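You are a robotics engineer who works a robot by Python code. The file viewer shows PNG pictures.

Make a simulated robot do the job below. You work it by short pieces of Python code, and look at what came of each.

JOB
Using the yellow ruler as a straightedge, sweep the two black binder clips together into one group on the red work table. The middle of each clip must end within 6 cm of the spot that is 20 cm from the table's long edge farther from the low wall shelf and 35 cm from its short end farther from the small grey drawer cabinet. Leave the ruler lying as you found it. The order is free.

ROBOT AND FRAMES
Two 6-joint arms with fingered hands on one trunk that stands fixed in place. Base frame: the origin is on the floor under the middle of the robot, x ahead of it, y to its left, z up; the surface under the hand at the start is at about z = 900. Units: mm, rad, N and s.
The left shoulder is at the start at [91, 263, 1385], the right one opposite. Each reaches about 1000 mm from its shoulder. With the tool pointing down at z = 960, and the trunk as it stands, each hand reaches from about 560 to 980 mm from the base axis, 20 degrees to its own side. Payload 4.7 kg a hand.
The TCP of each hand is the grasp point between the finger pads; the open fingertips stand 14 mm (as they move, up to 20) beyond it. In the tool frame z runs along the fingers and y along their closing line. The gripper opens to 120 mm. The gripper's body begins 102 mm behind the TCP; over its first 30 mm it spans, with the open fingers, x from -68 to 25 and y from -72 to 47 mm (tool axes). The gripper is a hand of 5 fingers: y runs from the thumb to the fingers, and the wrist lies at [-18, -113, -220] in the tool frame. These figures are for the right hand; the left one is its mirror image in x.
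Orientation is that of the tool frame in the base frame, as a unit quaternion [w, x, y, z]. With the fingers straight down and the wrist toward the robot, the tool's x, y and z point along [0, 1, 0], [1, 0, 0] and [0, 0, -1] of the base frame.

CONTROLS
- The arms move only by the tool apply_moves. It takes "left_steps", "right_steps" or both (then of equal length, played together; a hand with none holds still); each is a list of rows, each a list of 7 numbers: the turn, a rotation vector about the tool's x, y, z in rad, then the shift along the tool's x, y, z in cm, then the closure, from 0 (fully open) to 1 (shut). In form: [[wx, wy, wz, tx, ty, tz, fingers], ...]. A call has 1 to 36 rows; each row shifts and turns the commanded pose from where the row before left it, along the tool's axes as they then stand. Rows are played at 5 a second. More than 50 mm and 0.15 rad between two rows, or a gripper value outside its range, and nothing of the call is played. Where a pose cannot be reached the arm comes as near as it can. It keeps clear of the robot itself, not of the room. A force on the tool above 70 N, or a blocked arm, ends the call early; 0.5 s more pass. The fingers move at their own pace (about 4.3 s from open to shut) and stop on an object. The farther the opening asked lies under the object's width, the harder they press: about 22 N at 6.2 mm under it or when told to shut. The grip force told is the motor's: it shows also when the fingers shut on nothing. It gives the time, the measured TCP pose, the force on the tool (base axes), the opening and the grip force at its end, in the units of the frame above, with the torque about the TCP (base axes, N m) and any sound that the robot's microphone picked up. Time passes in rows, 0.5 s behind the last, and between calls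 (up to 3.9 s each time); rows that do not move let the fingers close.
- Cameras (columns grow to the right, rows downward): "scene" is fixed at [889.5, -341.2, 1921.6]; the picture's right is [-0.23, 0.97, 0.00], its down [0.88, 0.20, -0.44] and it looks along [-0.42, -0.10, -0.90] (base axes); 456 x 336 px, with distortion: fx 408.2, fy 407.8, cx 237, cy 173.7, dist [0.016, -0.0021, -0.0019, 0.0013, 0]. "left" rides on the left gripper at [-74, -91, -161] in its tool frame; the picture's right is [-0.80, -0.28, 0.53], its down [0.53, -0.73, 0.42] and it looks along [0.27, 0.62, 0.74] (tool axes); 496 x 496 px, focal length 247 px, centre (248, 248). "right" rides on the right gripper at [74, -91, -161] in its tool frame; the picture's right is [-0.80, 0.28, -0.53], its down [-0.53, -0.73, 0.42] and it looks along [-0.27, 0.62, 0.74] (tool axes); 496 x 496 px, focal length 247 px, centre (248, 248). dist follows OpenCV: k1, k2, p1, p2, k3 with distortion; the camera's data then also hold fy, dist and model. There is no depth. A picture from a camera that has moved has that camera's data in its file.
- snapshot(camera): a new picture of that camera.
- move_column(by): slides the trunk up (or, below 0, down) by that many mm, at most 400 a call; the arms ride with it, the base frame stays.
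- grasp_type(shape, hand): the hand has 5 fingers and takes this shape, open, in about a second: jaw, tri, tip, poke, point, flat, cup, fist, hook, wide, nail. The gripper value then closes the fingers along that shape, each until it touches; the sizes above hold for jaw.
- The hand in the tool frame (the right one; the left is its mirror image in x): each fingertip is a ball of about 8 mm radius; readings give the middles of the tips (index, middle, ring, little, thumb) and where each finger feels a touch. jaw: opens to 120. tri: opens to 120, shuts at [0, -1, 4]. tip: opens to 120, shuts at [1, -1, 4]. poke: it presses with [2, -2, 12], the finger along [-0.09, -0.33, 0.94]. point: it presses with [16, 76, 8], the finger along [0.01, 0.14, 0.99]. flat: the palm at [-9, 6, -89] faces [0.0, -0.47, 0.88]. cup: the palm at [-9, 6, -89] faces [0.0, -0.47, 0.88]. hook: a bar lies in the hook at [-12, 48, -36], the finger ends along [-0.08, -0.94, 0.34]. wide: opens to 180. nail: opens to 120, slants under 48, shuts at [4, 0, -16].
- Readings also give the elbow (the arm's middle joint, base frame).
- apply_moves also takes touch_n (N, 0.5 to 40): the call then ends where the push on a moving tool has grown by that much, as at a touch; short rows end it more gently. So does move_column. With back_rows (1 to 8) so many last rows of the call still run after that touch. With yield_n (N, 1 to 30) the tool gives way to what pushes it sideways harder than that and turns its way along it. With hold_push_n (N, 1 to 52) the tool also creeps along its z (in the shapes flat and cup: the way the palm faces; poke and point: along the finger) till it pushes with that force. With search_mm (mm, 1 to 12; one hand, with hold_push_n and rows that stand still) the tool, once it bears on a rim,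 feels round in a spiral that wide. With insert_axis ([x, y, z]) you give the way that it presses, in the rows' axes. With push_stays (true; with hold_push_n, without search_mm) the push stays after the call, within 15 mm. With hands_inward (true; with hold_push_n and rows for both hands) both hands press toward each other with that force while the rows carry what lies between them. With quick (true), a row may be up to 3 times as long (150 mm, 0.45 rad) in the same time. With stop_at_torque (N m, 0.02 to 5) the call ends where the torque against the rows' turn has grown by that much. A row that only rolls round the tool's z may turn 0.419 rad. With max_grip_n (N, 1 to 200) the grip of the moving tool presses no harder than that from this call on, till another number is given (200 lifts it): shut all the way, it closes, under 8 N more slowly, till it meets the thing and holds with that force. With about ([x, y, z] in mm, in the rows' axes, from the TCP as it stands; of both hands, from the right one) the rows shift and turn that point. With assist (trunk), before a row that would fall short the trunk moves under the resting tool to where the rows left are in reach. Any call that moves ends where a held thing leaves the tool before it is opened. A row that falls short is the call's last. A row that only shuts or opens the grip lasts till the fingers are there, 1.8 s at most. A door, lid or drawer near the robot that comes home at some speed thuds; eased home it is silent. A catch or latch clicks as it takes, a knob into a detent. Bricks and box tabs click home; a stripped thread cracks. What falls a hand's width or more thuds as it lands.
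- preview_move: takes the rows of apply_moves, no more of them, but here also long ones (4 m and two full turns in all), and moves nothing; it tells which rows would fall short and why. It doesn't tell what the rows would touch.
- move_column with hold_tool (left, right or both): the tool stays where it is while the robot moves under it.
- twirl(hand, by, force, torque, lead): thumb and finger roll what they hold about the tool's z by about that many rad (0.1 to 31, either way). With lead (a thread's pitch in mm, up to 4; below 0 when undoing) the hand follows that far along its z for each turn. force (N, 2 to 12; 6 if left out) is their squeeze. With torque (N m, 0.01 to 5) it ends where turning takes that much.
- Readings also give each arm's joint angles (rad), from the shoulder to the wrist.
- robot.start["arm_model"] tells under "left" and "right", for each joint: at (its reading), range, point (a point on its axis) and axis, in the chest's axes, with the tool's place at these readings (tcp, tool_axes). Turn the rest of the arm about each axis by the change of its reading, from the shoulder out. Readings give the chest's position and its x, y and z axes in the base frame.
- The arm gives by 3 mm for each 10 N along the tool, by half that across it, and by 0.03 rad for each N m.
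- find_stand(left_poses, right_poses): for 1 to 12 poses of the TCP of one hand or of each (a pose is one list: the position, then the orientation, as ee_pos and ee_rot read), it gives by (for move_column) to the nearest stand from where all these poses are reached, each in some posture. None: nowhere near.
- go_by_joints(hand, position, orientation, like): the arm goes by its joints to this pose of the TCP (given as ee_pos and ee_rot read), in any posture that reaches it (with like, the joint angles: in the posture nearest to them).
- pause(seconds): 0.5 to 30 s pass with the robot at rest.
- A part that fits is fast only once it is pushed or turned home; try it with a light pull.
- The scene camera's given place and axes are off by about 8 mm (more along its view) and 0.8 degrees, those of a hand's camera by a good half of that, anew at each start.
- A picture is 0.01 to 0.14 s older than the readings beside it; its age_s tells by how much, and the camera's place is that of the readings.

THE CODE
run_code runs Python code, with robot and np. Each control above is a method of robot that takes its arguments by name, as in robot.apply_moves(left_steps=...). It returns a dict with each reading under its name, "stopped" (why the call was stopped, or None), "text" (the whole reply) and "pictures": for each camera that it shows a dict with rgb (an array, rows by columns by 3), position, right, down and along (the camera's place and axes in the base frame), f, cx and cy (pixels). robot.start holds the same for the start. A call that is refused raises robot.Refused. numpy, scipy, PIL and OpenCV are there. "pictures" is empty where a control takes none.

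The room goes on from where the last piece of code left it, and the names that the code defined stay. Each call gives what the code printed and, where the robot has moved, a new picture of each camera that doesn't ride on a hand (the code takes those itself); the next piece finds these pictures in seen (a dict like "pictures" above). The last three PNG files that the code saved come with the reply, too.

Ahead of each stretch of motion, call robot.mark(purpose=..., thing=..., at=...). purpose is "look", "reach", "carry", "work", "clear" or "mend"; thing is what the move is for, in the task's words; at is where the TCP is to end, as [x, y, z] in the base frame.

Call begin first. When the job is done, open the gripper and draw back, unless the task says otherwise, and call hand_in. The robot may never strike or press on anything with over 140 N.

Request:
begin()

```text
The code runs in /workdir/runs/start0.
time_s: 0.0
left_ee_pos: [703.6, -89.6, 1259.8]
left_ee_rot: [-0.001, 0.706, 0.708, 0.0]
left_force: [0.3, -0.5, -0.2]
left_moment: [0.0, -0.02, -0.02]
left_grip_width: 119.3
left_gripper_force: 0.0
left_shape: jaw
left_fingertips: [[-6.9, 67.8, 4.5], [12.5, 67.5, 5.2], [33.5, 69.5, -0.7], [51.2, 67.7, -22.3], [-0.4, -68.5, 2.8]]
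left_joint angles: [1.206, -0.332, 0.0, 1.484, -0.339, -2.009, 0.36]
left_elbow: [424.4, 48.3, 1221.1]
right_ee_pos: [451.9, -475.4, 1143.2]
right_ee_rot: [-0.001, 0.707, 0.707, 0.0]
right_force: [0.4, 0.1, -0.6]
right_moment: [0.0, 0.03, 0.0]
right_grip_width: 119.6
right_gripper_force: 0.1
right_shape: jaw
right_fingertips: [[6.7, 67.9, 4.4], [-12.8, 67.8, 5.1], [-33.2, 69.1, 0.6], [-51.5, 66.7, -21.7], [-0.4, -69.0, 3.3]]
right_joint angles: [-0.286, 1.906, 0.0, 2.386, 0.937, -0.754, 1.175]
right_elbow: [99.7, -671.4, 1499.2]
trunk travel left (down, up): [-848.0, 92.0]
chest position: [3.9, -4.6, 1370.7]
chest axes: [[1.0, 0.0002, -0.0036], [-0.0002, 1.0, 0.0029], [0.0036, -0.0029, 1.0]]
at 0 s; pictures: scene
```

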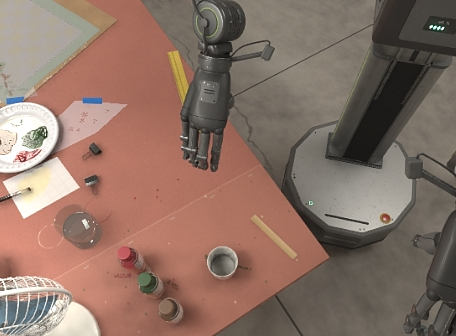

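```python
from PIL import Image
import cv2
print(robot.start.keys())
print(robot.start['text'])
print(robot.start['arm_model'])
P={}
for c in ['scene','left','right']:
    r=robot.snapshot(camera=c)
    p=r['pictures'][c]; P[c]=p
    print(c,{k:v for k,v in p.items() if k!='rgb'})
    im=Image.fromarray(p['rgb']); s=3 if c=='scene' else 2
    im.resize((im.width*s,im.height*s),Image.LANCZOS).save(c+'0.png')
```

```text
dict_keys(['stopped', 'text', 'time_s', 'left_ee_pos', 'left_ee_rot', 'left_force', 'left_moment', 'left_grip_width', 'left_gripper_force', 'left_shape', 'left_fingertips', 'left_joint angles', 'left_elbow', 'right_ee_pos', 'right_ee_rot', 'right_force', 'right_moment', 'right_grip_width', 'right_gripper_force', 'right_shape', 'right_fingertips', 'right_joint angles', 'right_elbow', 'trunk travel left (down, up)', 'chest position', 'chest axes', 'pictures', 'arm_model'])
time_s: 0.0
left_ee_pos: [703.6, -89.6, 1259.8]
left_ee_rot: [-0.001, 0.706, 0.708, 0.0]
left_force: [0.3, -0.5, -0.2]
left_moment: [0.0, -0.02, -0.02]
left_grip_width: 119.3
left_gripper_force: 0.0
left_shape: jaw
left_fingertips: [[-6.9, 67.8, 4.5], [12.5, 67.5, 5.2], [33.5, 69.5, -0.7], [51.2, 67.7, -22.3], [-0.4, -68.5, 2.8]]
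left_joint angles: [1.206, -0.332, 0.0, 1.484, -0.339, -2.009, 0.36]
left_elbow: [424.4, 48.3, 1221.1]
right_ee_pos: [451.9, -475.4, 1143.2]
right_ee_rot: [-0.001, 0.707, 0.707, 0.0]
right_force: [0.4, 0.1, -0.6]
right_moment: [0.0, 0.03, 0.0]
right_grip_width: 119.6
right_gripper_force: 0.1
right_shape: jaw
right_fingertips: [[6.7, 67.9, 4.4], [-12.8, 67.8, 5.1], [-33.2, 69.1, 0.6], [-51.5, 66.7, -21.7], [-0.4, -69.0, 3.3]]
right_joint angles: [-0.286, 1.906, 0.0, 2.386, 0.937, -0.754, 1.175]
right_elbow: [99.7, -671.4, 1499.2]
trunk travel left (down, up): [-848.0, 92.0]
chest position: [3.9, -4.6, 1370.7]
chest axes: [[1.0, 0.0002, -0.0036], [-0.0002, 1.0, 0.0029], [0.0036, -0.0029, 1.0]]
{'left': {'at': [1.20602, -0.33126, 0.0, 1.48405, -0.33912, -2.0087, 0.36041], 'range': [[-1.15192, 2.96706], [-0.40143, 2.56563], [0.0, 0.0], [0.03491, 2.51327], [-2.86234, 2.86234], [-2.00713, 2.00713], [-3.00197, 3.00197]], 'point': [[65.1, 195.3, 0.0], [85.9, 266.7, 13.6], [182.7, 205.2, -43.5], [420.0, 52.9, -147.6], [487.0, 5.4, -75.5], [579.6, -64.2, 113.5], [612.9, -64.5, 69.8]], 'axis': [[0.0011, -0.9562, -0.2927], [0.3535, -0.2735, 0.8946], [0.0, 0.0, 0.0], [-0.5512, -0.8336, -0.037], [-0.4177, 0.314, -0.8526], [-0.2794, -0.9373, -0.2083], [-0.6059, 0.0038, 0.7956]], 'slides': [False, False, False, False, False, False, False], 'tcp': [694.2, -83.2, -106.1], 'tool_axes': [[-0.0011, 1.0, -0.0057], [1.0, 0.0012, 0.0051], [0.0051, -0.0057, -1.0]]}, 'right': {'at': [-0.28676, 1.9059, 0.0, 2.38639, 0.93777, -0.75328, 1.17548], 'range': [[-1.15192, 2.96706], [-0.40143, 2.56563], [0.0, 0.0], [0.03491, 2.51327], [-2.86234, 2.86234], [-2.00713, 2.00713], [-3.00197, 3.00197]], 'point': [[65.1, -187.2, 1.1], [58.8, -262.5, 2.2], [59.9, -383.4, 44.5], [93.6, -668.3, 134.6], [184.4, -625.5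, 91.5], [328.9, -486.0, -2.3], [362.3, -486.2, -46.1]], 'axis': [[-0.0011, -0.9545, 0.2983], [-0.9601, 0.0844, 0.2665], [0.0, 0.0, 0.0], [0.2794, 0.3194, 0.9055], [0.6518, 0.6294, -0.4231], [0.7337, -0.3822, 0.5617], [0.6066, -0.0038, -0.795]], 'slides': [False, False, False, False, False, False, False], 'tcp': [443.7, -469.2, -222.0], 'tool_axes': [[-0.0003, 1.0, -0.0049], [1.0, 0.0003, 0.0061], [0.0061, -0.0049, -1.0]]}}
scene {'position': array([ 889.5, -341.2, 1921.6]), 'right': array([-0.2269,  0.9739,  0.    ]), 'down': array([ 0.8768,  0.2043, -0.4353]), 'along': array([-0.4239, -0.0988, -0.9003]), 'f': 408.2, 'cx': 237.0, 'cy': 173.7, 'fy': 407.8, 'dist': array([ 0.016 , -0.0021, -0.0019,  0.0013,  0.    ]), 'model': 'radial', 'age_s': 0.05}
left {'position': array([ 612.7, -164.4, 1421.6]), 'right': array([-0.2791, -0.8038, -0.5255]), 'down': array([-0.7335,  0.5316, -0.4235]), 'along': array([ 0.6198,  0.2673, -0.7379]), 'f': 247.0, 'cx': 248.0, 'cy': 248.0, 'age_s': 0.023}
right {'position': array([ 360.3, -401.3, 1302.6]), 'right': array([ 0.2805, -0.8039,  0.5244]), 'down': array([-0.7324, -0.5324, -0.4244]), 'along': array([ 0.6204, -0.2651, -0.7381]), 'f': 247.0, 'cx': 248.0, 'cy': 248.0, 'age_s': 0.052}
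at 0 s; pictures: scene0.png, left0.png, right0.png
```

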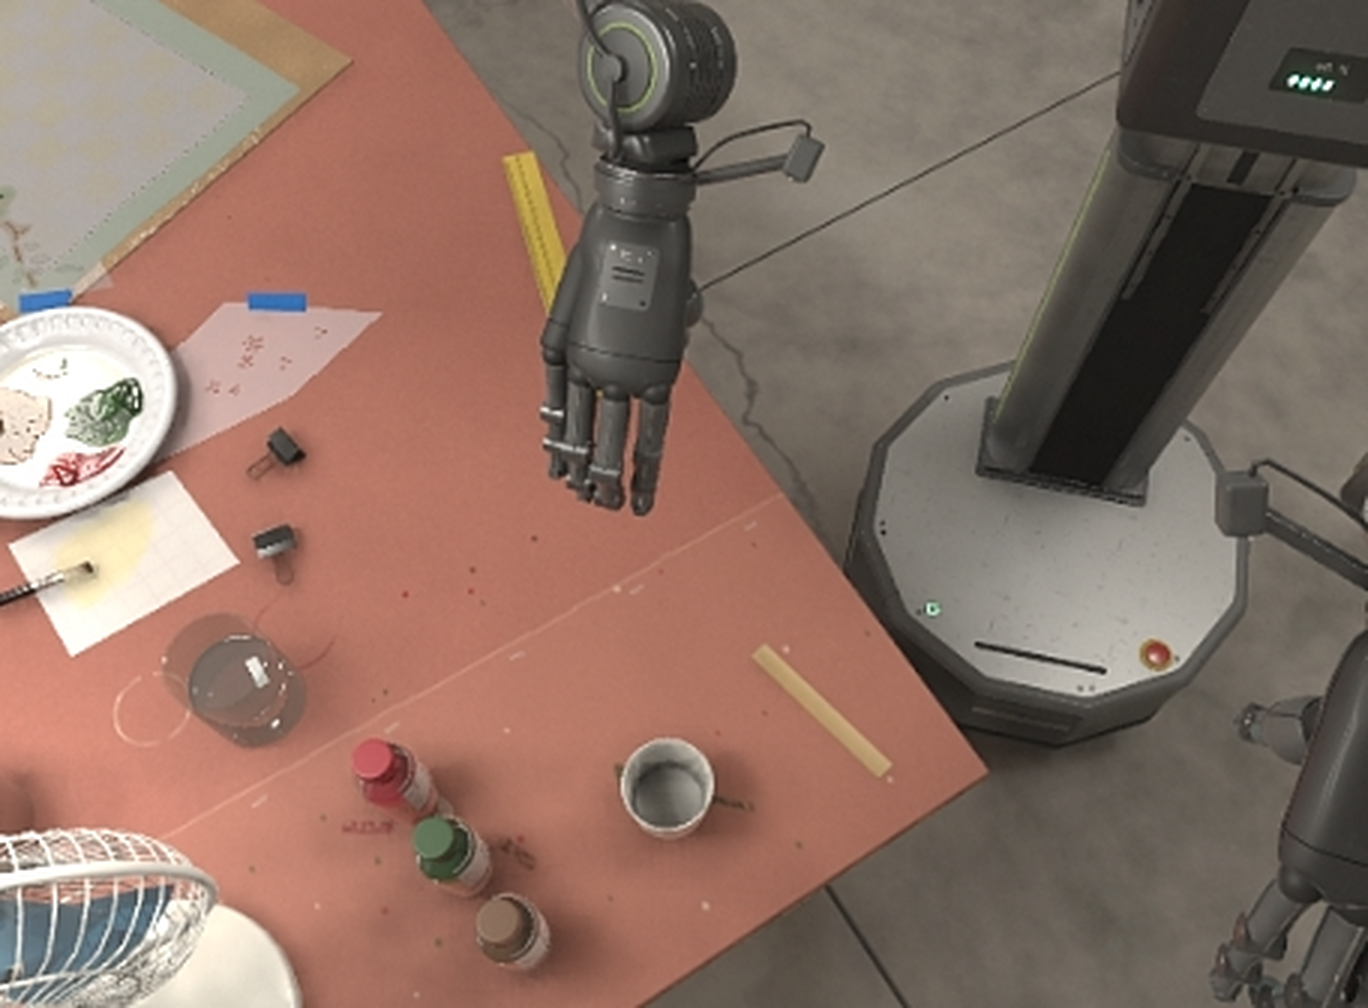

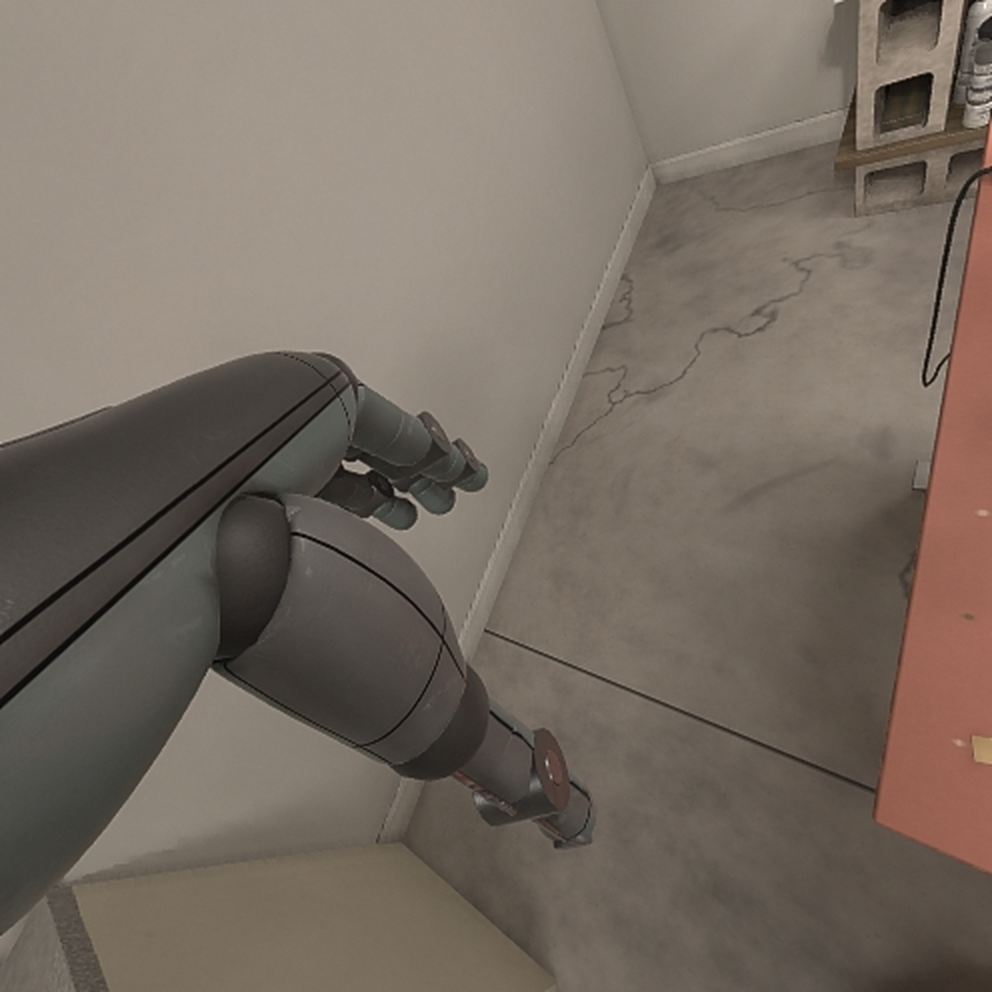

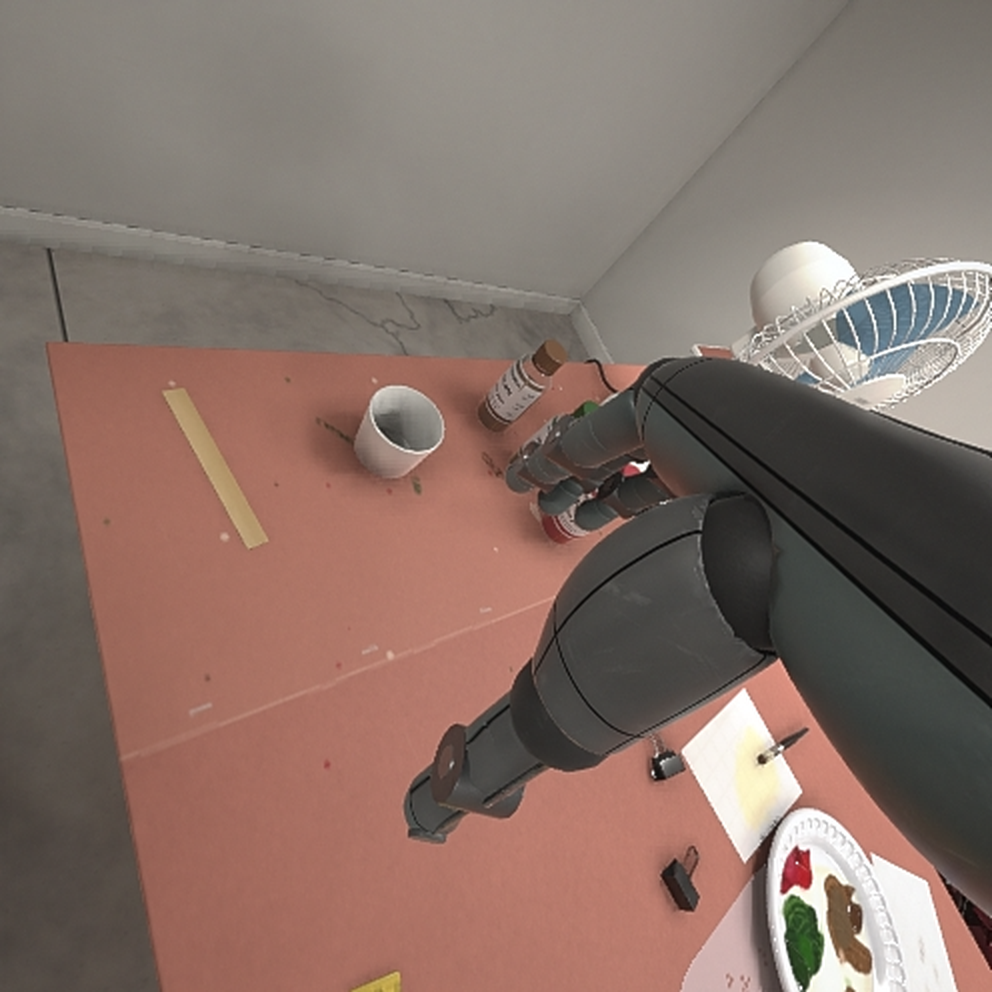

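```python
def ray(p,u,v):
    if 'dist' in p:
        K=np.array([[p['f'],0,p['cx']],[0,p['fy'],p['cy']],[0,0,1]])
        x,y=cv2.undistortPoints(np.array([[[u,v]]],float),K,np.array(p['dist']))[0,0]
    else: x=(u-p['cx'])/p['f']; y=(v-p['cy'])/p['f']
    d=np.array(p['along'])+x*np.array(p['right'])+y*np.array(p['down'])
    return np.array(p['position'],float), d/np.linalg.norm(d)
def bp(p,u,v,z=900,s=1):
    o,d=ray(p,(u+.5)/s-.5,(v+.5)/s-.5); return o+d*(z-o[2])/d[2]
def tri(obs):
    A=np.zeros((3,3));b=np.zeros(3);R=[]
    for p,u,v,s in obs:
        o,d=ray(p,(u+.5)/s-.5,(v+.5)/s-.5);M=np.eye(3)-np.outer(d,d);A+=M;b+=M@o;R.append((o,M))
    x=np.linalg.solve(A,b); return x,[np.linalg.norm(M@(x-o)) for o,M in R]
def proj(p,X):
    X=np.atleast_2d(X)-p['position']; c=np.stack([X@p['right'],X@p['down'],X@p['along']],1)
    K=np.array([[p['f'],0,p['cx']],[0,p.get('fy',p['f']),p['cy']],[0,0,1]])
    return cv2.projectPoints(c,np.zeros(3),np.zeros(3),K,np.array(p.get('dist',np.zeros(5))))[0][:,0]
np.set_printoptions(precision=3,suppress=True)
S,L,Rr=P['scene'],P['left'],P['right']
print('corner',tri([(S,988,771,3),(L,876,820,2),(Rr,47,342,2)]))
print('corner',tri([(L,876,820,2),(Rr,47,342,2)]))
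for p,u,v,s in [(S,988,771,3),(L,876,820,2),(Rr,47,342,2)]: print(bp(p,u,v,900,s))
print('clip1',tri([(S,286,447,3),(Rr,680,885,2)]))
print('clip2',tri([(S,274,541,3),(Rr,666,766,2)]))
print('spot',tri([(S,617,589,3),(Rr,390,655,2)]))
print('spot',tri([(S,786,649,3),(Rr,224,537,2)]))
print('spot',tri([(S,890,779,3),(Rr,171,383,2),(L,959,743,2)]))
print('spot',tri([(S,706,906,3),(Rr,374,380,2),(L,982,512,2)]))
print('edge1',bp(S,424,0,900,3),bp(S,781,492,900,3),bp(Rr,163,990,900,2),bp(L,990,872,900,2))
print('edge2',bp(S,640,1005,900,3),bp(Rr,500,359,900,2),bp(L,990,120,900,2))
print('ruler',bp(S,503,157,900,3),bp(S,533,152,900,3),bp(Rr,400,972,900,2),bp(S,600,395,900,3))
print('shelf',bp(L,856,215,0,2),bp(L,975,205,0,2),'room corner',bp(L,657,183,0,2),bp(L,403,843,0,2))
# top-down map
def ortho(p,x0,x1,y0,y1,z=900,res=1.0):
    xs=np.arange(x1,x0,-res);ys=np.arange(y1,y0,-res)
    X,Y=np.meshgrid(xs,ys,indexing='ij')
    pts=np.stack([X.ravel(),Y.ravel(),np.full(X.size,z)],1)
    uv=proj(p,pts).reshape(*X.shape,2).astype(np.float32)
    uv[((pts-p['position'])@p['along']).reshape(X.shape)<1]=-10
    return cv2.remap(p['rgb'],uv[...,0],uv[...,1],cv2.INTER_CUBIC)
Image.fromarray(ortho(S,-200,900,-1200,-100)).save('o1.png')
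Image.fromarray(ortho(Rr,-200,900,-1200,-100)).save('o2.png')
```

```text
corner (array([ 583.045, -168.079,  898.408]), [np.float64(5.6177756013124736), np.float64(3.5450639823998222), np.float64(3.037150657658405)])
corner (array([ 584.192, -164.401,  896.049]), [np.float64(1.0703661077765156), np.float64(1.0703661077766018)])
[ 583.033 -173.984  900.   ]
[ 585.149 -165.161  900.   ]
[ 581.297 -165.923  900.   ]
clip1 (array([ 426.427, -864.084,  895.847]), [np.float64(5.851303395415361), np.float64(5.851303395415325)])
clip2 (array([ 521.752, -837.103,  895.909]), [np.float64(6.191490346868508), np.float64(6.191490346868536)])
spot (array([ 493.5  , -515.746,  896.921]), [np.float64(6.374147933806), np.float64(6.374147933806046)])
spot (array([ 514.381, -355.972,  901.655]), [np.float64(5.593504845191681), np.float64(5.5935048451916956)])
spot (array([ 608.432, -246.765,  898.393]), [np.float64(6.222961311958832), np.float64(3.987557249120517), np.float64(2.9146702095648025)])
spot (array([ 744.478, -374.639,  896.359]), [np.float64(5.741593440947074), np.float64(5.131505838535933), np.float64(1.9215180941280872)])
edge1 [-170.926 -931.918  900.   ] [ 363.264 -397.437  900.   ] [ 280.469 -468.816  900.   ] [ 541.421 -207.716  900.   ]
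edge2 [ 828.077 -413.218  900.   ] [ 900.084 -481.399  900.   ] [1112.061 -686.413  900.   ]
ruler [  33.268 -772.613  900.   ] [  19.159 -743.099  900.   ] [ 315.379 -601.311  900.   ] [ 299.118 -590.966  900.   ]
shelf [ 1962.603 -1168.059     0.   ] [ 1728.124 -1340.687     0.   ] room corner [2822.413 -900.256    0.   ] [ 853.009 1039.621    0.   ]
at 0 s; pictures: o1.png, o2.png
```

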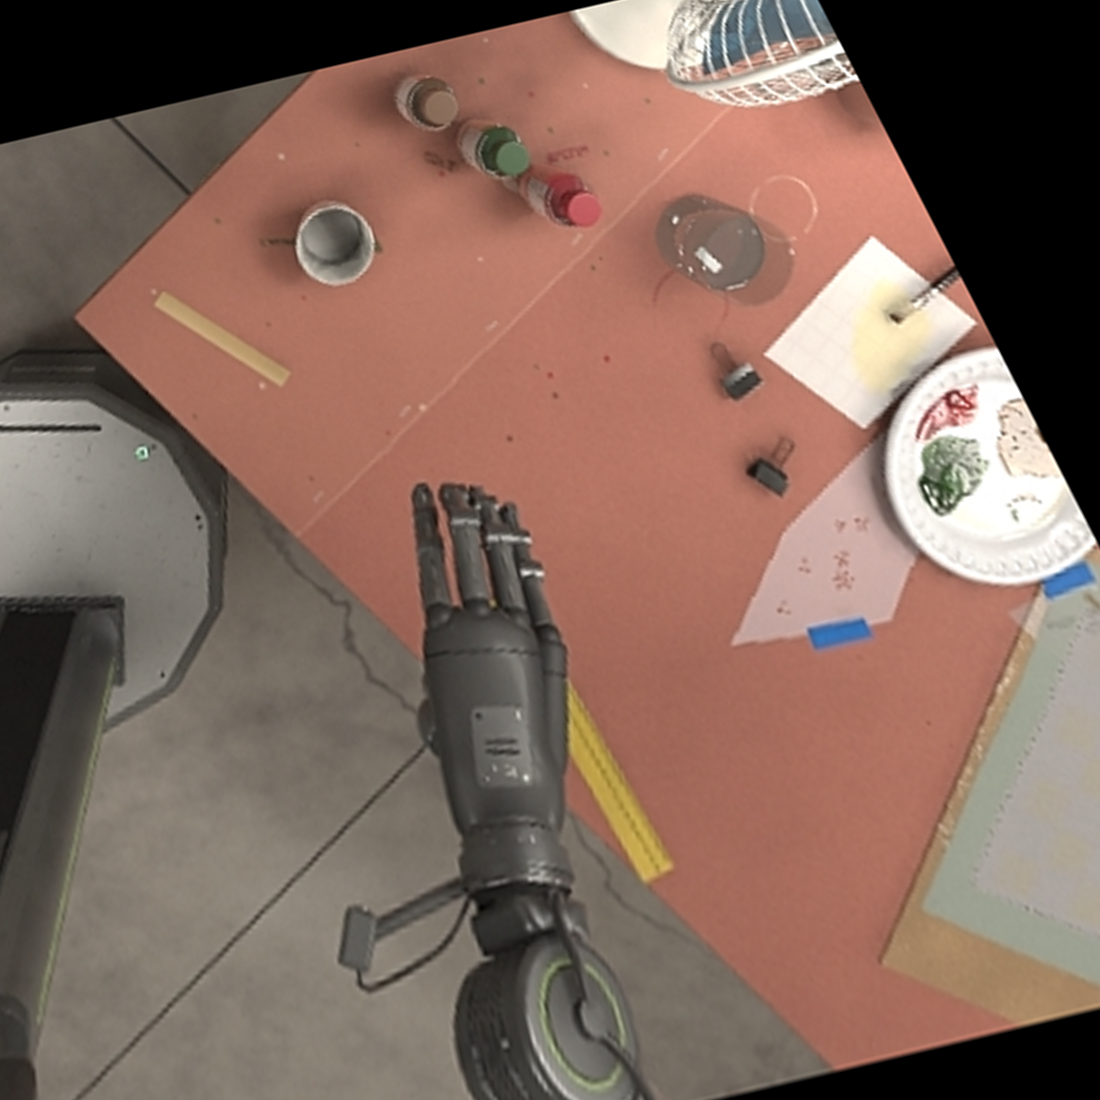

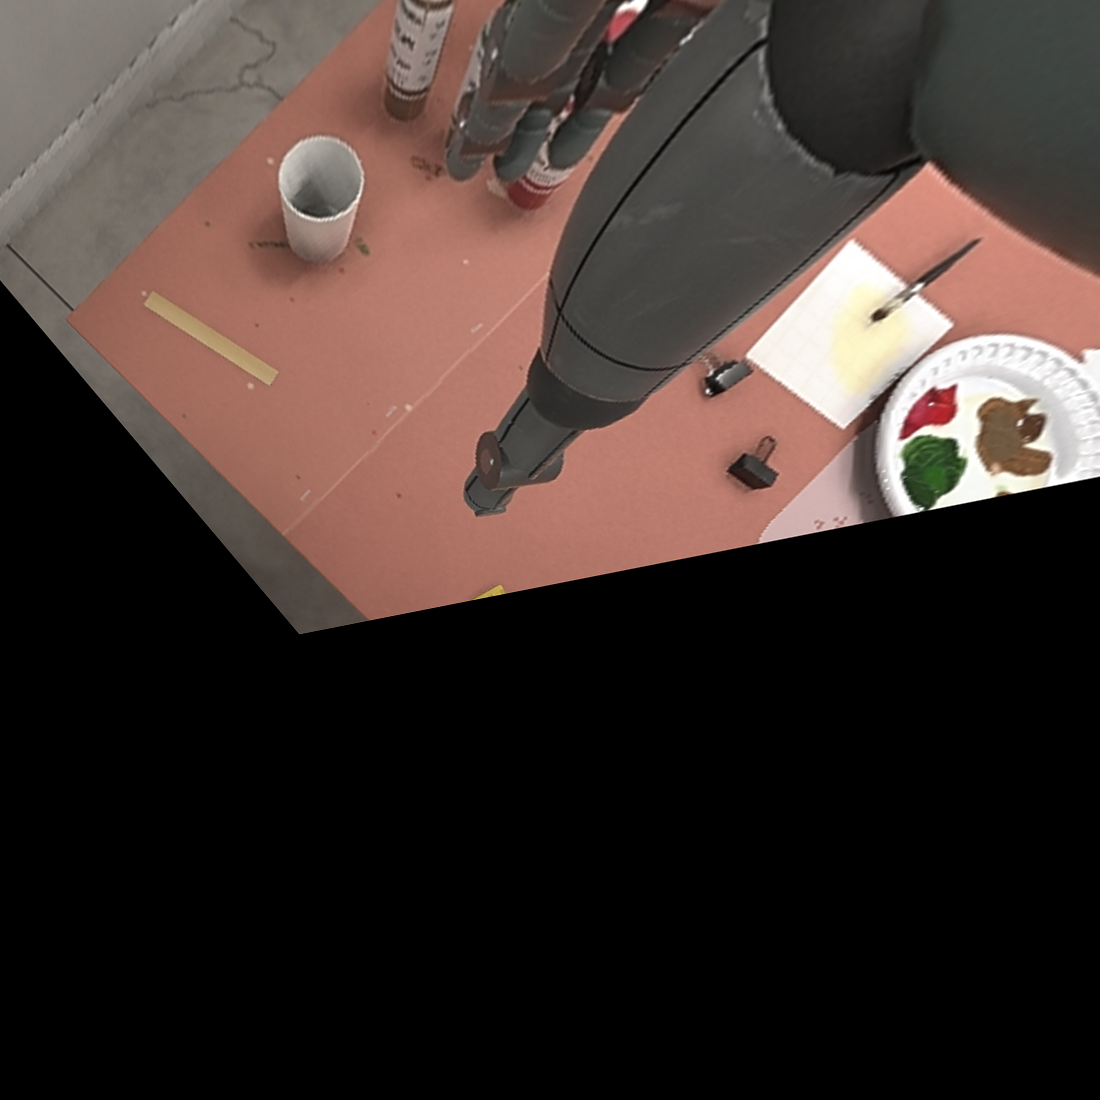

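```python
from scipy.spatial.transform import Rotation as Rot
def crop(p,u0,v0,u1,v1,s):
    return Image.fromarray(p['rgb'][v0:v1,u0:u1]).resize(((u1-u0)*s,(v1-v0)*s),Image.BICUBIC)
def avgshot(c,n=6):
    ps=[robot.snapshot(camera=c)['pictures'][c] for i in range(n)]
    p=dict(ps[-1]); p['rgb']=np.mean([q['rgb'].astype(float) for q in ps],0).round().astype(np.uint8); return p
S0=avgshot('scene');R0=avgshot('right');L0=avgshot('left',3)
crop(R0,300,350,390,470,8).save('a.png')
crop(S0,60,30,230,210,6).save('b.png')
def Ryaw(d): 
    return Rot.from_euler('z',d,degrees=True)*Rot.from_matrix(np.array([[0,1,0],[1,0,0],[0,0,-1.]]).T)
def quat(R): q=R.as_quat(); return [q[3],q[0],q[1],q[2]]
def RQ(q): return Rot.from_quat([q[1],q[2],q[3],q[0]])
for pos,y in [([168,-668,900],-60),([168,-668,1000],-60),([340,-844,900],-130),([340,-844,950],-130),([420,-790,900],-130),([400,-880,900],-80),([380,-600,900],-80)]:
    print(pos,y,robot.find_stand(right_poses=[pos+quat(Ryaw(y))])['text'])
```

```text
[168, -668, 900] -60 by: 0.0
[168, -668, 1000] -60 by: None
[340, -844, 900] -130 by: -100.0
[340, -844, 950] -130 by: -100.0
[420, -790, 900] -130 by: -200.0
[400, -880, 900] -80 by: -100.0
[380, -600, 900] -80 by: 0.0
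at 0 s; pictures: scene, a.png, b.png
```

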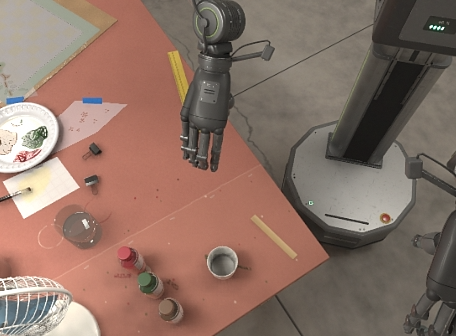

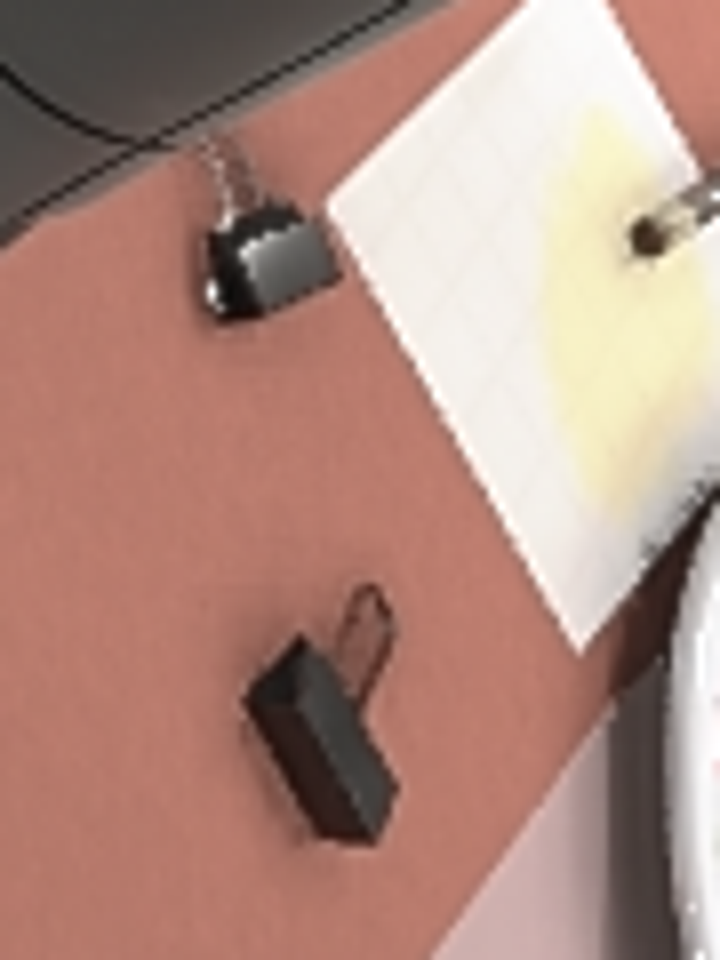

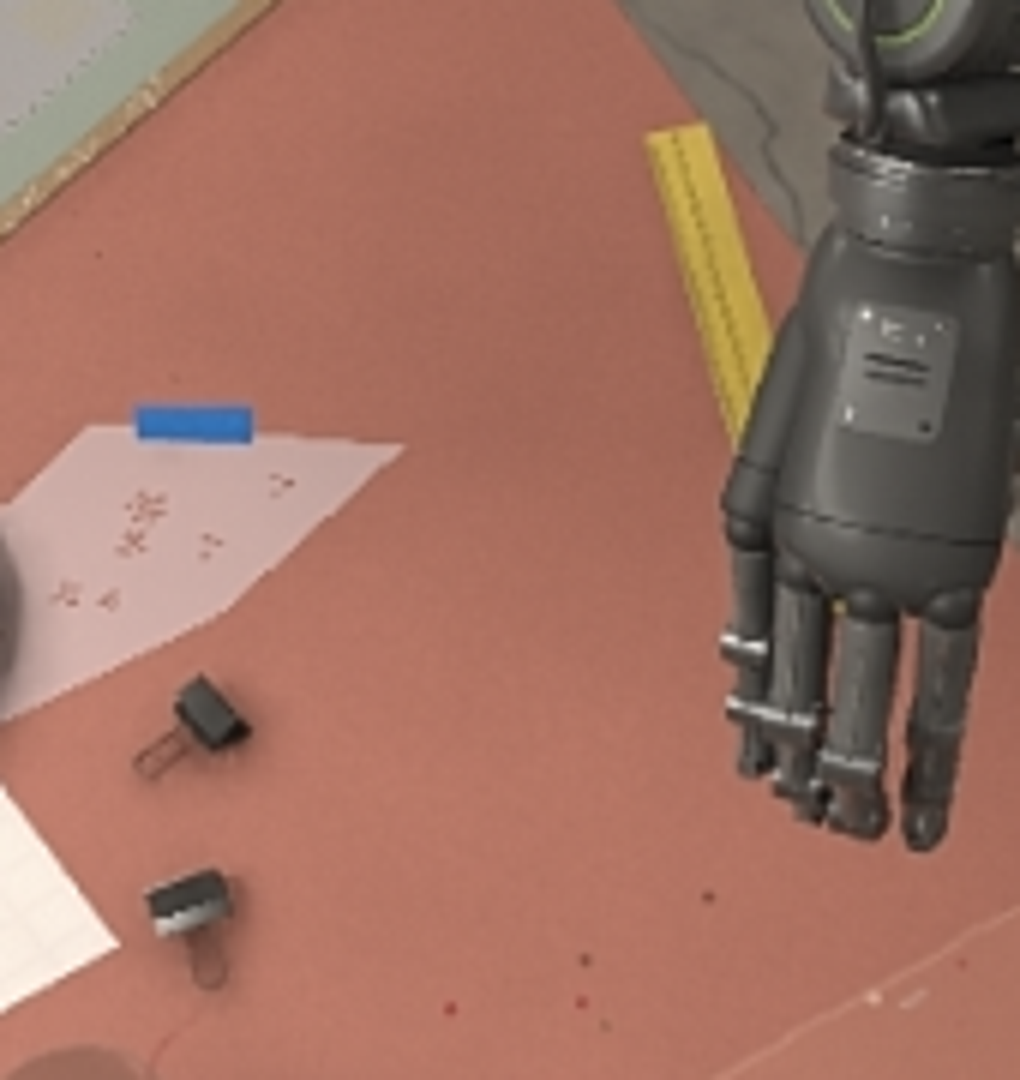

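```python
from scipy.optimize import least_squares
AM=robot.start['arm_model']['right']
CH=np.array(robot.start['chest position']);CA=np.array(robot.start['chest axes']).T
at=np.array(AM['at']);rng=np.array(AM['range']);pts=np.array(AM['point']);axs=np.array(AM['axis'])
idx=[0,1,3,4,5,6]
def fk(q,dz=0,full=False):
    R=np.eye(3);t=np.zeros(3);J=[]
    for k,i in enumerate(idx):
        J.append(CH+[0,0,dz]+CA@(R@pts[i]+t))
        Ri=cv2.Rodrigues(axs[i]/np.linalg.norm(axs[i])*(q[k]-at[i]))[0]; ti=pts[i]-Ri@pts[i]
        t=R@ti+t;R=R@Ri
    p=CH+[0,0,dz]+CA@(R@np.array(AM['tcp'])+t); M=CA@R@np.array(AM['tool_axes']).T
    return (p,M,J) if full else (p,M)
q0=at[idx]
print(fk(q0,0,True))
def ik(p,R,q,dz=0,lim=False):
    def f(x):
        pp,M=fk(x,dz); return np.r_[(pp-p)/300,cv2.Rodrigues(M@R.as_matrix().T)[0].ravel()]
    r=least_squares(f,q,method='lm')
    m=np.minimum(r.x-rng[idx,0],rng[idx,1]-r.x)
    return r.x,np.linalg.norm(r.fun),m
for dz in [0,-100,-150,-200]:
  print('dz',dz); q=q0
  for pos,y in [([452,-475,1143],0),([452,-475,1143+dz],0),([300,-580,1050],-30),([168,-668,1000],-60),([168,-668,950],-60),([168,-668,900],-60),([260,-760,950],-90),([340,-844,950],-130),([340,-844,900],-130),([420,-790,900],-130),([340,-860,900],-110),([400,-880,900],-80),([380,-600,900],-80),([400,-640,900],-50)]:
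    q1,e,m=ik(np.array(pos),Ryaw(y),q,dz); print(pos,y,q1,round(e,3),round(m.min(),2),m.argmin(),fk(q1,dz,True)[2][2].round())
    if e<1e-3:q=q1
```

```text
(array([ 446.895, -473.067, 1145.742]), array([[-0.001,  1.   ,  0.003],
       [ 1.   ,  0.   , -0.002],
       [-0.002,  0.003, -1.   ]]), [array([  69.041, -191.79 , 1371.023]), array([  62.76 , -267.095, 1371.927]), array([  98.118, -673.272, 1503.025]), array([ 188.755, -630.328, 1459.722]), array([ 332.889, -490.528, 1365.807]), array([ 366.131, -490.594, 1321.886])])
dz 0
[452, -475, 1143] 0 [-0.172  1.747  2.374  1.019 -0.91   1.021] 0.0 0.14 2 [  88. -689. 1442.]
[452, -475, 1143] 0 [-0.172  1.747  2.374  1.019 -0.91   1.021] 0.0 0.14 2 [  88. -689. 1442.]
[300, -580, 1050] -30 [-0.953  1.919  2.487  0.095 -1.033  2.149] 0.133 0.03 2 [  86. -676. 1492.]
[168, -668, 1000] -60 [-1.439  1.92   2.359 -0.191 -1.136  2.814] 0.119 -0.29 0 [  72. -678. 1488.]
[168, -668, 950] -60 [-1.296  1.724  2.275 -0.095 -0.963  2.548] 0.0 -0.14 0 [  -4. -680. 1465.]
[168, -668, 900] -60 [-1.023  1.314  2.194  0.059 -0.97   1.994] 0.0 0.13 0 [-126. -653. 1350.]
[260, -760, 950] -90 [-0.706  1.512  1.991  0.623 -1.24   2.157] 0.0 0.45 0 [ -18. -688. 1365.]
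[340, -844, 950] -130 [-0.058  1.204  1.426  0.659 -1.797  2.081] 0.0 0.21 4 [  85. -666. 1216.]
[340, -844, 900] -130 [-0.031  1.102  1.341  0.547 -1.743  2.042] 0.0 0.26 4 [  92. -649. 1177.]
[420, -790, 900] -130 [ 0.168  0.958  1.313  0.368 -1.893  2.009] 0.0 0.11 4 [ 161. -614. 1136.]
[340, -860, 900] -110 [-0.149  1.156  1.417  0.547 -1.505  1.82 ] 0.0 0.5 4 [  56. -659. 1198.]
[400, -880, 900] -80 [-0.121  1.161  1.327  0.558 -1.142  1.341] 0.0 0.86 4 [  65. -660. 1199.]
[380, -600, 900] -80 [-0.182  0.809  2.111  0.158 -1.828  1.578] 0.0 0.18 4 [  29. -576. 1077.]
[400, -640, 900] -50 [-0.314  1.029  2.019  0.36  -1.282  1.271] 0.0 0.49 2 [  -5. -631. 1157.]
dz -100
[452, -475, 1143] 0 [ 0.057  1.92   2.331  1.352 -0.977  0.946] 0.076 0.18 2 [ 102. -668. 1419.]
[452, -475, 1043] 0 [-0.172  1.747  2.374  1.019 -0.91   1.021] 0.0 0.14 2 [  88. -689. 1342.]
[300, -580, 1050] -30 [-0.541  1.917  2.676  0.545 -1.38   1.947] 0.316 -0.16 2 [  96. -674. 1401.]
[168, -668, 1000] -60 [-1.368  1.918  2.613 -0.103 -1.534  2.726] 0.355 -0.22 0 [  74. -678. 1388.]
[168, -668, 950] -60 [-1.417  1.919  2.475 -0.159 -1.325  2.776] 0.243 -0.26 0 [  72. -678. 1388.]
[168, -668, 900] -60 [-1.439  1.92   2.359 -0.191 -1.136  2.814] 0.119 -0.29 0 [  72. -678. 1388.]
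[260, -760, 950] -90 [-0.87   1.922  2.055  0.811 -1.139  2.441] 0.156 0.28 0 [  90. -676. 1394.]
[340, -844, 950] -130 [-1.241  2.401  1.46   1.908 -0.79   2.319] 0.0 -0.09 0 [ 263. -603. 1432.]
[340, -844, 900] -130 [-1.441  2.515  1.395  2.066 -0.635  2.291] 0.0 -0.29 0 [ 306. -587. 1391.]
[420, -790, 900] -130 [-1.44   2.696  1.344  2.271 -0.695  2.256] 0.0 -0.29 0 [ 362. -536. 1384.]
[340, -860, 900] -110 [-1.396  2.427  1.485  1.592 -0.49   2.372] 0.0 -0.24 0 [ 275. -606. 1403.]
[400, -880, 900] -80 [-1.454  2.436  1.39   1.061 -0.209  2.452] 0.0 -0.3 0 [ 278. -608. 1391.]
[380, -600, 900] -80 [-1.211  2.73   2.206  0.61  -0.777  3.311] 0.0 -0.31 5 [ 362. -505. 1447.]
[400, -640, 900] -50 [-1.186  2.44   2.121  0.138 -0.74   2.925] 0.0 -0.03 0 [ 274. -590. 1445.]
dz -150
[452, -475, 1143] 0 [ 0.227  1.92   2.28   1.516 -1.103  0.854] 0.088 0.23 2 [ 101. -666. 1374.]
[452, -475, 993] 0 [-0.172  1.747  2.374  1.019 -0.91   1.021] 0.0 0.14 2 [  88. -689. 1292.]
[300, -580, 1050] -30 [-0.229  1.917  2.715  0.862 -1.528  1.845] 0.379 -0.2 2 [ 100. -671. 1359.]
[168, -668, 1000] -60 [-1.266  1.916  2.77   0.    -1.751  2.667] 0.451 -0.26 2 [  76. -678. 1338.]
[168, -668, 950] -60 [-1.368  1.918  2.613 -0.103 -1.534  2.726] 0.355 -0.22 0 [  74. -678. 1338.]
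[168, -668, 900] -60 [-1.417  1.919  2.475 -0.159 -1.325  2.776] 0.243 -0.26 0 [  72. -678. 1338.]
[260, -760, 950] -90 [-0.724  1.921  2.065  0.929 -1.306  2.34 ] 0.26 0.43 0 [  93. -675. 1347.]
[340, -844, 950] -130 [-0.149  1.567  1.559  1.052 -1.817  2.185] 0.0 0.19 4 [  79. -695. 1217.]
[340, -844, 900] -130 [-0.112  1.434  1.534  0.911 -1.837  2.157] 0.0 0.17 4 [  79. -691. 1161.]
[420, -790, 900] -130 [ 0.192  1.204  1.514  0.635 -2.109  2.07 ] 0.0 -0.1 4 [ 156. -663. 1079.]
[340, -860, 900] -110 [-0.316  1.567  1.602  0.955 -1.495  1.976] 0.0 0.51 4 [  53. -695. 1217.]
[400, -880, 900] -80 [-0.281  1.543  1.516  0.899 -1.168  1.484] 0.0 0.84 4 [  56. -695. 1207.]
[380, -600, 900] -80 [-0.107  1.248  2.327  0.654 -1.988  1.907] 0.0 0.02 4 [  72. -673. 1084.]
[400, -640, 900] -50 [-0.494  1.701  2.212  0.677 -1.123  1.769] 0.0 0.3 2 [  53. -692. 1273.]
dz -200
[452, -475, 1143] 0 [ 0.38   1.921  2.215  1.645 -1.22   0.777] 0.081 0.3 2 [ 100. -665. 1329.]
[452, -475, 943] 0 [-0.172  1.747  2.374  1.019 -0.91   1.021] 0.0 0.14 2 [  88. -689. 1242.]
[300, -580, 1050] -30 [ 0.101  1.917  2.681  1.19  -1.648  1.719] 0.42 -0.17 2 [ 102. -668. 1319.]
[168, -668, 1000] -60 [-1.052  1.913  2.944  0.212 -1.97   2.617] 0.531 -0.43 2 [  81. -677. 1289.]
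[168, -668, 950] -60 [-1.266  1.916  2.77   0.    -1.751  2.667] 0.451 -0.26 2 [  76. -678. 1288.]
[168, -668, 900] -60 [-1.368  1.918  2.613 -0.103 -1.534  2.726] 0.355 -0.22 0 [  74. -678. 1288.]
[260, -760, 950] -90 [-0.557  1.922  2.05   1.052 -1.475  2.222] 0.347 0.46 2 [  96. -673. 1302.]
[340, -844, 950] -130 [-0.222  1.729  1.565  1.218 -1.749  2.205] 0.0 0.26 4 [  82. -691. 1233.]
[340, -844, 900] -130 [-0.149  1.567  1.559  1.052 -1.816  2.185] 0.0 0.19 4 [  79. -695. 1167.]
[420, -790, 900] -130 [ 0.22   1.286  1.543  0.721 -2.161  2.08 ] 0.0 -0.15 4 [ 157. -673. 1064.]
[340, -860, 900] -110 [-0.513  1.828  1.618  1.193 -1.307  2.059] 0.0 0.64 0 [  77. -684. 1269.]
[400, -880, 900] -80 [-0.413  1.741  1.537  1.073 -1.062  1.549] 0.0 0.74 0 [  68. -690. 1237.]
[380, -600, 900] -80 [-0.09   1.448  2.361  0.857 -1.929  2.04 ] 0.0 0.08 4 [  84. -692. 1117.]
[400, -640, 900] -50 [-0.528  1.921  2.229  0.77  -1.065  1.907] 0.069 0.28 2 [  97. -673. 1302.]
at 0 s; pictures: none, as the robot has not moved
```

```python
for dz in [50,85]:
  print('dz',dz); q=q0
  for pos,y in [([452,-475,1143],0),([400,-550,1090],-20),([330,-620,1040],-40),([260,-660,1000],-55),([220,-680,1000],-60),([168,-668,1000],-60),([168,-668,950],-60),([168,-668,900],-60),([260,-760,950],-90),([340,-844,950],-130),([340,-844,900],-130),([420,-790,900],-130),([340,-860,900],-110),([400,-880,900],-80),([380,-600,900],-80),([400,-640,900],-50)]:
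    q1,e,m=ik(np.array(pos),Ryaw(y),q,dz); print(pos,y,q1,round(e,3),round(m.min(),2),m.argmin(),fk(q1,dz,True)[2][2].round())
    if e<1e-3:q=q1
crop(L0,0,380,300,496,4).save('a.png')
crop(R0,440,400,496,496,8).save('b.png')
crop(L0,390,0,496,130,6).save('c.png')
```

```text
dz 50
[452, -475, 1143] 0 [-0.117  1.447  2.363  0.933 -1.122  0.858] 0.0 0.15 2 [  78. -692. 1366.]
[400, -550, 1090] -20 [-0.49   1.617  2.34   0.596 -0.949  1.384] 0.0 0.17 2 [  37. -694. 1441.]
[330, -620, 1040] -40 [-0.779  1.657  2.284  0.334 -0.943  1.848] 0.0 0.23 2 [  13. -690. 1467.]
[260, -660, 1000] -55 [-0.897  1.54   2.239  0.243 -1.013  2.009] 0.0 0.25 0 [ -37. -684. 1441.]
[220, -680, 1000] -60 [-1.091  1.67   2.224  0.125 -0.95   2.314] 0.0 0.06 0 [ -11. -684. 1491.]
[168, -668, 1000] -60 [-1.296  1.724  2.275 -0.095 -0.963  2.548] 0.0 -0.14 0 [  -4. -680. 1515.]
[168, -668, 950] -60 [-1.023  1.314  2.194  0.059 -0.97   1.994] 0.0 0.13 0 [-126. -653. 1400.]
[168, -668, 900] -60 [-0.901  1.091  2.091  0.065 -0.956  1.748] 0.0 0.25 0 [-164. -618. 1317.]
[260, -760, 950] -90 [-0.583  1.277  1.914  0.496 -1.323  1.979] 0.0 0.57 0 [ -48. -669. 1321.]
[340, -844, 950] -130 [-0.031  1.102  1.341  0.547 -1.743  2.042] 0.0 0.26 4 [  92. -649. 1227.]
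[340, -844, 900] -130 [ 0.002  1.009  1.234  0.446 -1.668  2.005] 0.0 0.34 4 [ 102. -629. 1194.]
[420, -790, 900] -130 [ 0.181  0.883  1.202  0.289 -1.794  1.991] 0.0 0.21 4 [ 169. -594. 1162.]
[340, -860, 900] -110 [-0.107  1.052  1.314  0.442 -1.444  1.778] 0.0 0.56 4 [  66. -639. 1208.]
[400, -880, 900] -80 [-0.075  1.06   1.219  0.472 -1.077  1.297] 0.0 0.93 4 [  76. -640. 1211.]
[380, -600, 900] -80 [-0.196  0.704  2.007  0.05  -1.717  1.521] 0.0 0.29 4 [  20. -543. 1097.]
[400, -640, 900] -50 [-0.297  0.898  1.918  0.271 -1.218  1.183] 0.0 0.59 2 [ -10. -599. 1162.]
dz 85
[452, -475, 1143] 0 [-0.123  1.299  2.34   0.861 -1.184  0.768] 0.0 0.17 2 [  70. -679. 1340.]
[400, -550, 1090] -20 [-0.416  1.389  2.306  0.588 -1.058  1.176] 0.0 0.21 2 [  10. -686. 1384.]
[330, -620, 1040] -40 [-0.649  1.393  2.239  0.371 -1.034  1.553] 0.0 0.27 2 [ -37. -680. 1404.]
[260, -660, 1000] -55 [-0.782  1.317  2.183  0.253 -1.061  1.763] 0.0 0.33 2 [ -82. -666. 1395.]
[220, -680, 1000] -60 [-0.914  1.39   2.17   0.195 -1.005  1.959] 0.0 0.24 0 [ -85. -670. 1437.]
[168, -668, 1000] -60 [-1.076  1.401  2.221  0.041 -0.967  2.102] 0.0 0.08 0 [-105. -663. 1465.]
[168, -668, 950] -60 [-0.932  1.15   2.123  0.069 -0.964  1.809] 0.0 0.22 0 [-156. -629. 1374.]
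[168, -668, 900] -60 [-0.838  0.973  2.009  0.047 -0.926  1.632] 0.0 0.31 0 [-174. -593. 1305.]
[260, -760, 950] -90 [-0.528  1.154  1.849  0.413 -1.329  1.892] 0.0 0.62 0 [ -56. -650. 1307.]
[340, -844, 950] -130 [-0.009  1.036  1.269  0.475 -1.693  2.016] 0.0 0.31 4 [  98. -635. 1238.]
[340, -844, 900] -130 [ 0.03   0.949  1.142  0.383 -1.601  1.983] 0.0 0.41 4 [ 112. -614. 1208.]
[420, -790, 900] -130 [ 0.199  0.834  1.108  0.239 -1.713  1.981] 0.0 0.29 4 [ 178. -579. 1183.]
[340, -860, 900] -110 [-0.075  0.986  1.226  0.377 -1.386  1.752] 0.0 0.62 4 [  75. -624. 1219.]
[400, -880, 900] -80 [-0.04   0.996  1.127  0.418 -1.016  1.267] 0.0 0.99 4 [  88. -626. 1223.]
[380, -600, 900] -80 [-0.2    0.64   1.925 -0.012 -1.632  1.496] 0.0 0.37 4 [  17. -522. 1115.]
[400, -640, 900] -50 [-0.284  0.82   1.839  0.217 -1.158  1.133] 0.0 0.67 2 [ -10. -578. 1171.]
at 0 s; pictures: a.png, b.png, c.png
```

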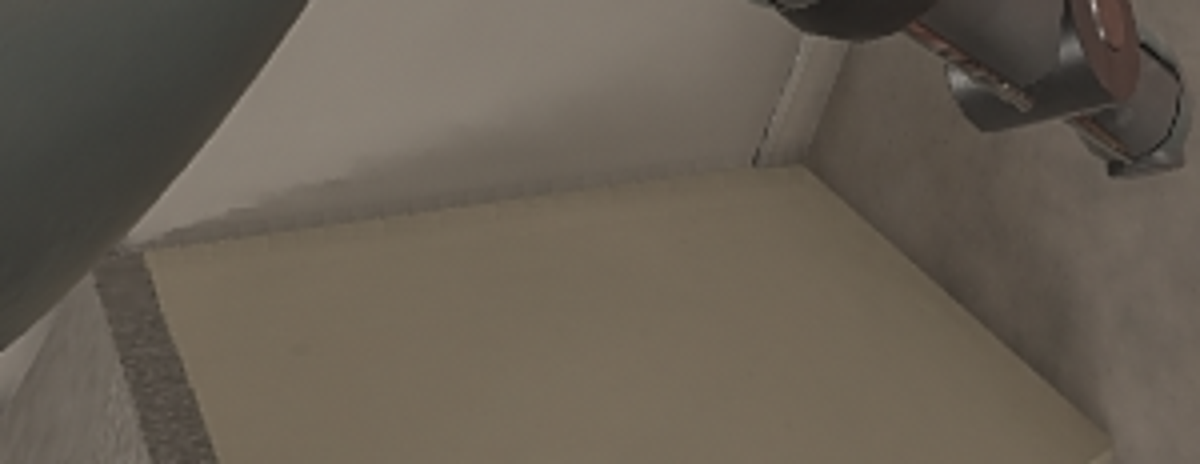

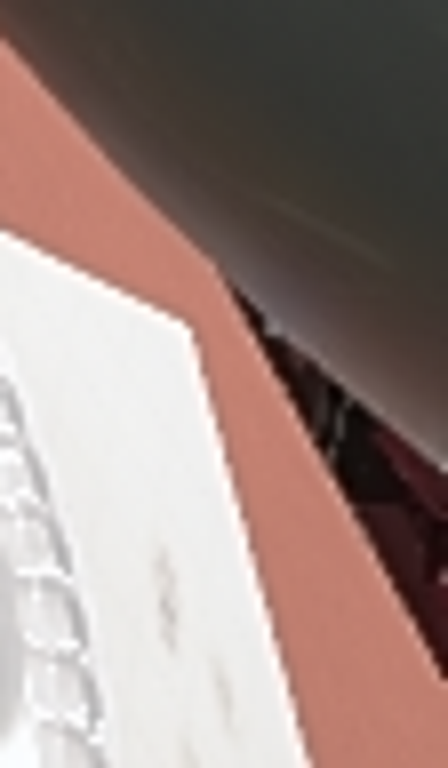

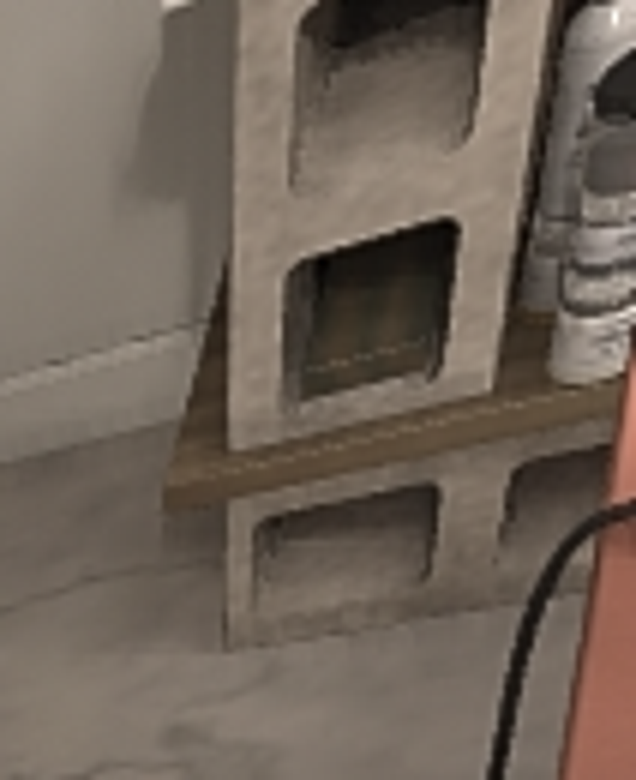

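```python
from scipy.spatial.transform import Slerp
from scipy.interpolate import PchipInterpolator, CubicSpline
last=robot.start
def show(r,keys=('stopped','time_s','right_ee_pos','right_ee_rot','right_force','right_moment','right_grip_width','right_gripper_force','right_fingertips','right_joint angles','chest position')):
    print('\n'.join(l for l in r['text'].split('\n') if not l.startswith('left_') and not l.startswith('chest axes')))
def rows_from(p,R,poses,g):
    rows=[];p=np.array(p,float)
    gs=np.broadcast_to(g,len(poses))
    for (p1,R1),gg in zip(poses,gs):
        rows.append([*map(float,(R.inv()*R1).as_rotvec()),*map(float,R.inv().apply(np.array(p1)-p)/10),float(gg)]);p=np.array(p1,float);R=R1
    return rows
def cur(): return np.array(last['right_ee_pos']),RQ(last['right_ee_rot'])
def yawof(R): y=R.as_matrix()[:,1]; return np.degrees(np.arctan2(y[1],y[0]))
def path(wps,n,ease=True):
    W=np.array(wps,float)
    d=np.r_[0,np.cumsum(np.linalg.norm(np.diff(W,axis=0)*[1,1,1,3],axis=1))];d/=d[-1]
    f=PchipInterpolator(d,W); t=np.arange(1,n+1)/n
    if ease: t=0.35*t+0.65*(t*t*(3-2*t))
    return [(w[:3],Ryaw(w[3])) for w in f(t)]
robot.mark(purpose='reach',thing='yellow ruler',at=[172,-665,985])
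last=robot.move_column(by=70,hold_tool='right');show(last)
last=robot.grasp_type(shape='nail',hand='right');show(last)
p,R=cur()
poses=path([[*p,yawof(R)],[310,-600,1050,-35],[175,-663,985,-60]],16)
rows=rows_from(p,R,poses,0.62)
print(robot.preview_move(right_steps=rows)['text'])
L1=avgshot('left',3);crop(L1,0,0,496,496,2).save('a.png')
```

```text
time_s: 2.3
right_ee_pos: [451.3, -475.8, 1142.6]
right_ee_rot: [-0.001, 0.707, 0.707, 0.0]
right_force: [0.6, 0.2, -0.4]
right_moment: [-0.02, 0.01, 0.02]
right_grip_width: 119.9
right_gripper_force: 0.1
right_shape: jaw
right_fingertips: [[6.7, 67.9, 4.4], [-12.8, 67.8, 5.1], [-33.2, 69.1, 0.6], [-51.5, 66.7, -21.7], [-0.4, -69.0, 3.3]]
right_joint angles: [-0.143, 1.4, 0.0, 2.37, 0.888, -1.133, 0.841]
right_elbow: [70.0, -685.9, 1363.2]
trunk travel left (down, up): [-918.0, 22.0]
chest position: [5.4, -5.0, 1439.1]
time_s: 3.2
right_ee_pos: [451.1, -475.7, 1143.1]
right_ee_rot: [-0.001, 0.707, 0.707, 0.0]
right_force: [-0.1, 0.1, -0.1]
right_moment: [0.04, 0.01, -0.02]
right_grip_width: 115.3
right_gripper_force: 0.1
right_shape: nail
right_fingertips: [[0.3, 67.3, 2.9], [-11.0, -4.0, -53.8], [-30.8, -8.9, -60.4], [-43.6, -9.9, -66.9], [0.1, -69.1, 1.9]]
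right_joint angles: [-0.143, 1.401, 0.0, 2.37, 0.888, -1.133, 0.843]
right_elbow: [71.2, -688.6, 1368.7]
trunk travel left (down, up): [-918.0, 22.0]
chest position: [5.3, -5.0, 1439.2]
every row is in reach
right fingertips at the last pose, as now bent (base frame): [[207.0, -721.0, 984.0], [162.0, -665.0, 1040.0], [142.0, -671.0, 1046.0], [130.0, -676.0, 1053.0], [139.0, -603.0, 984.0]]
at 3 s; pictures: scene, a.png
```

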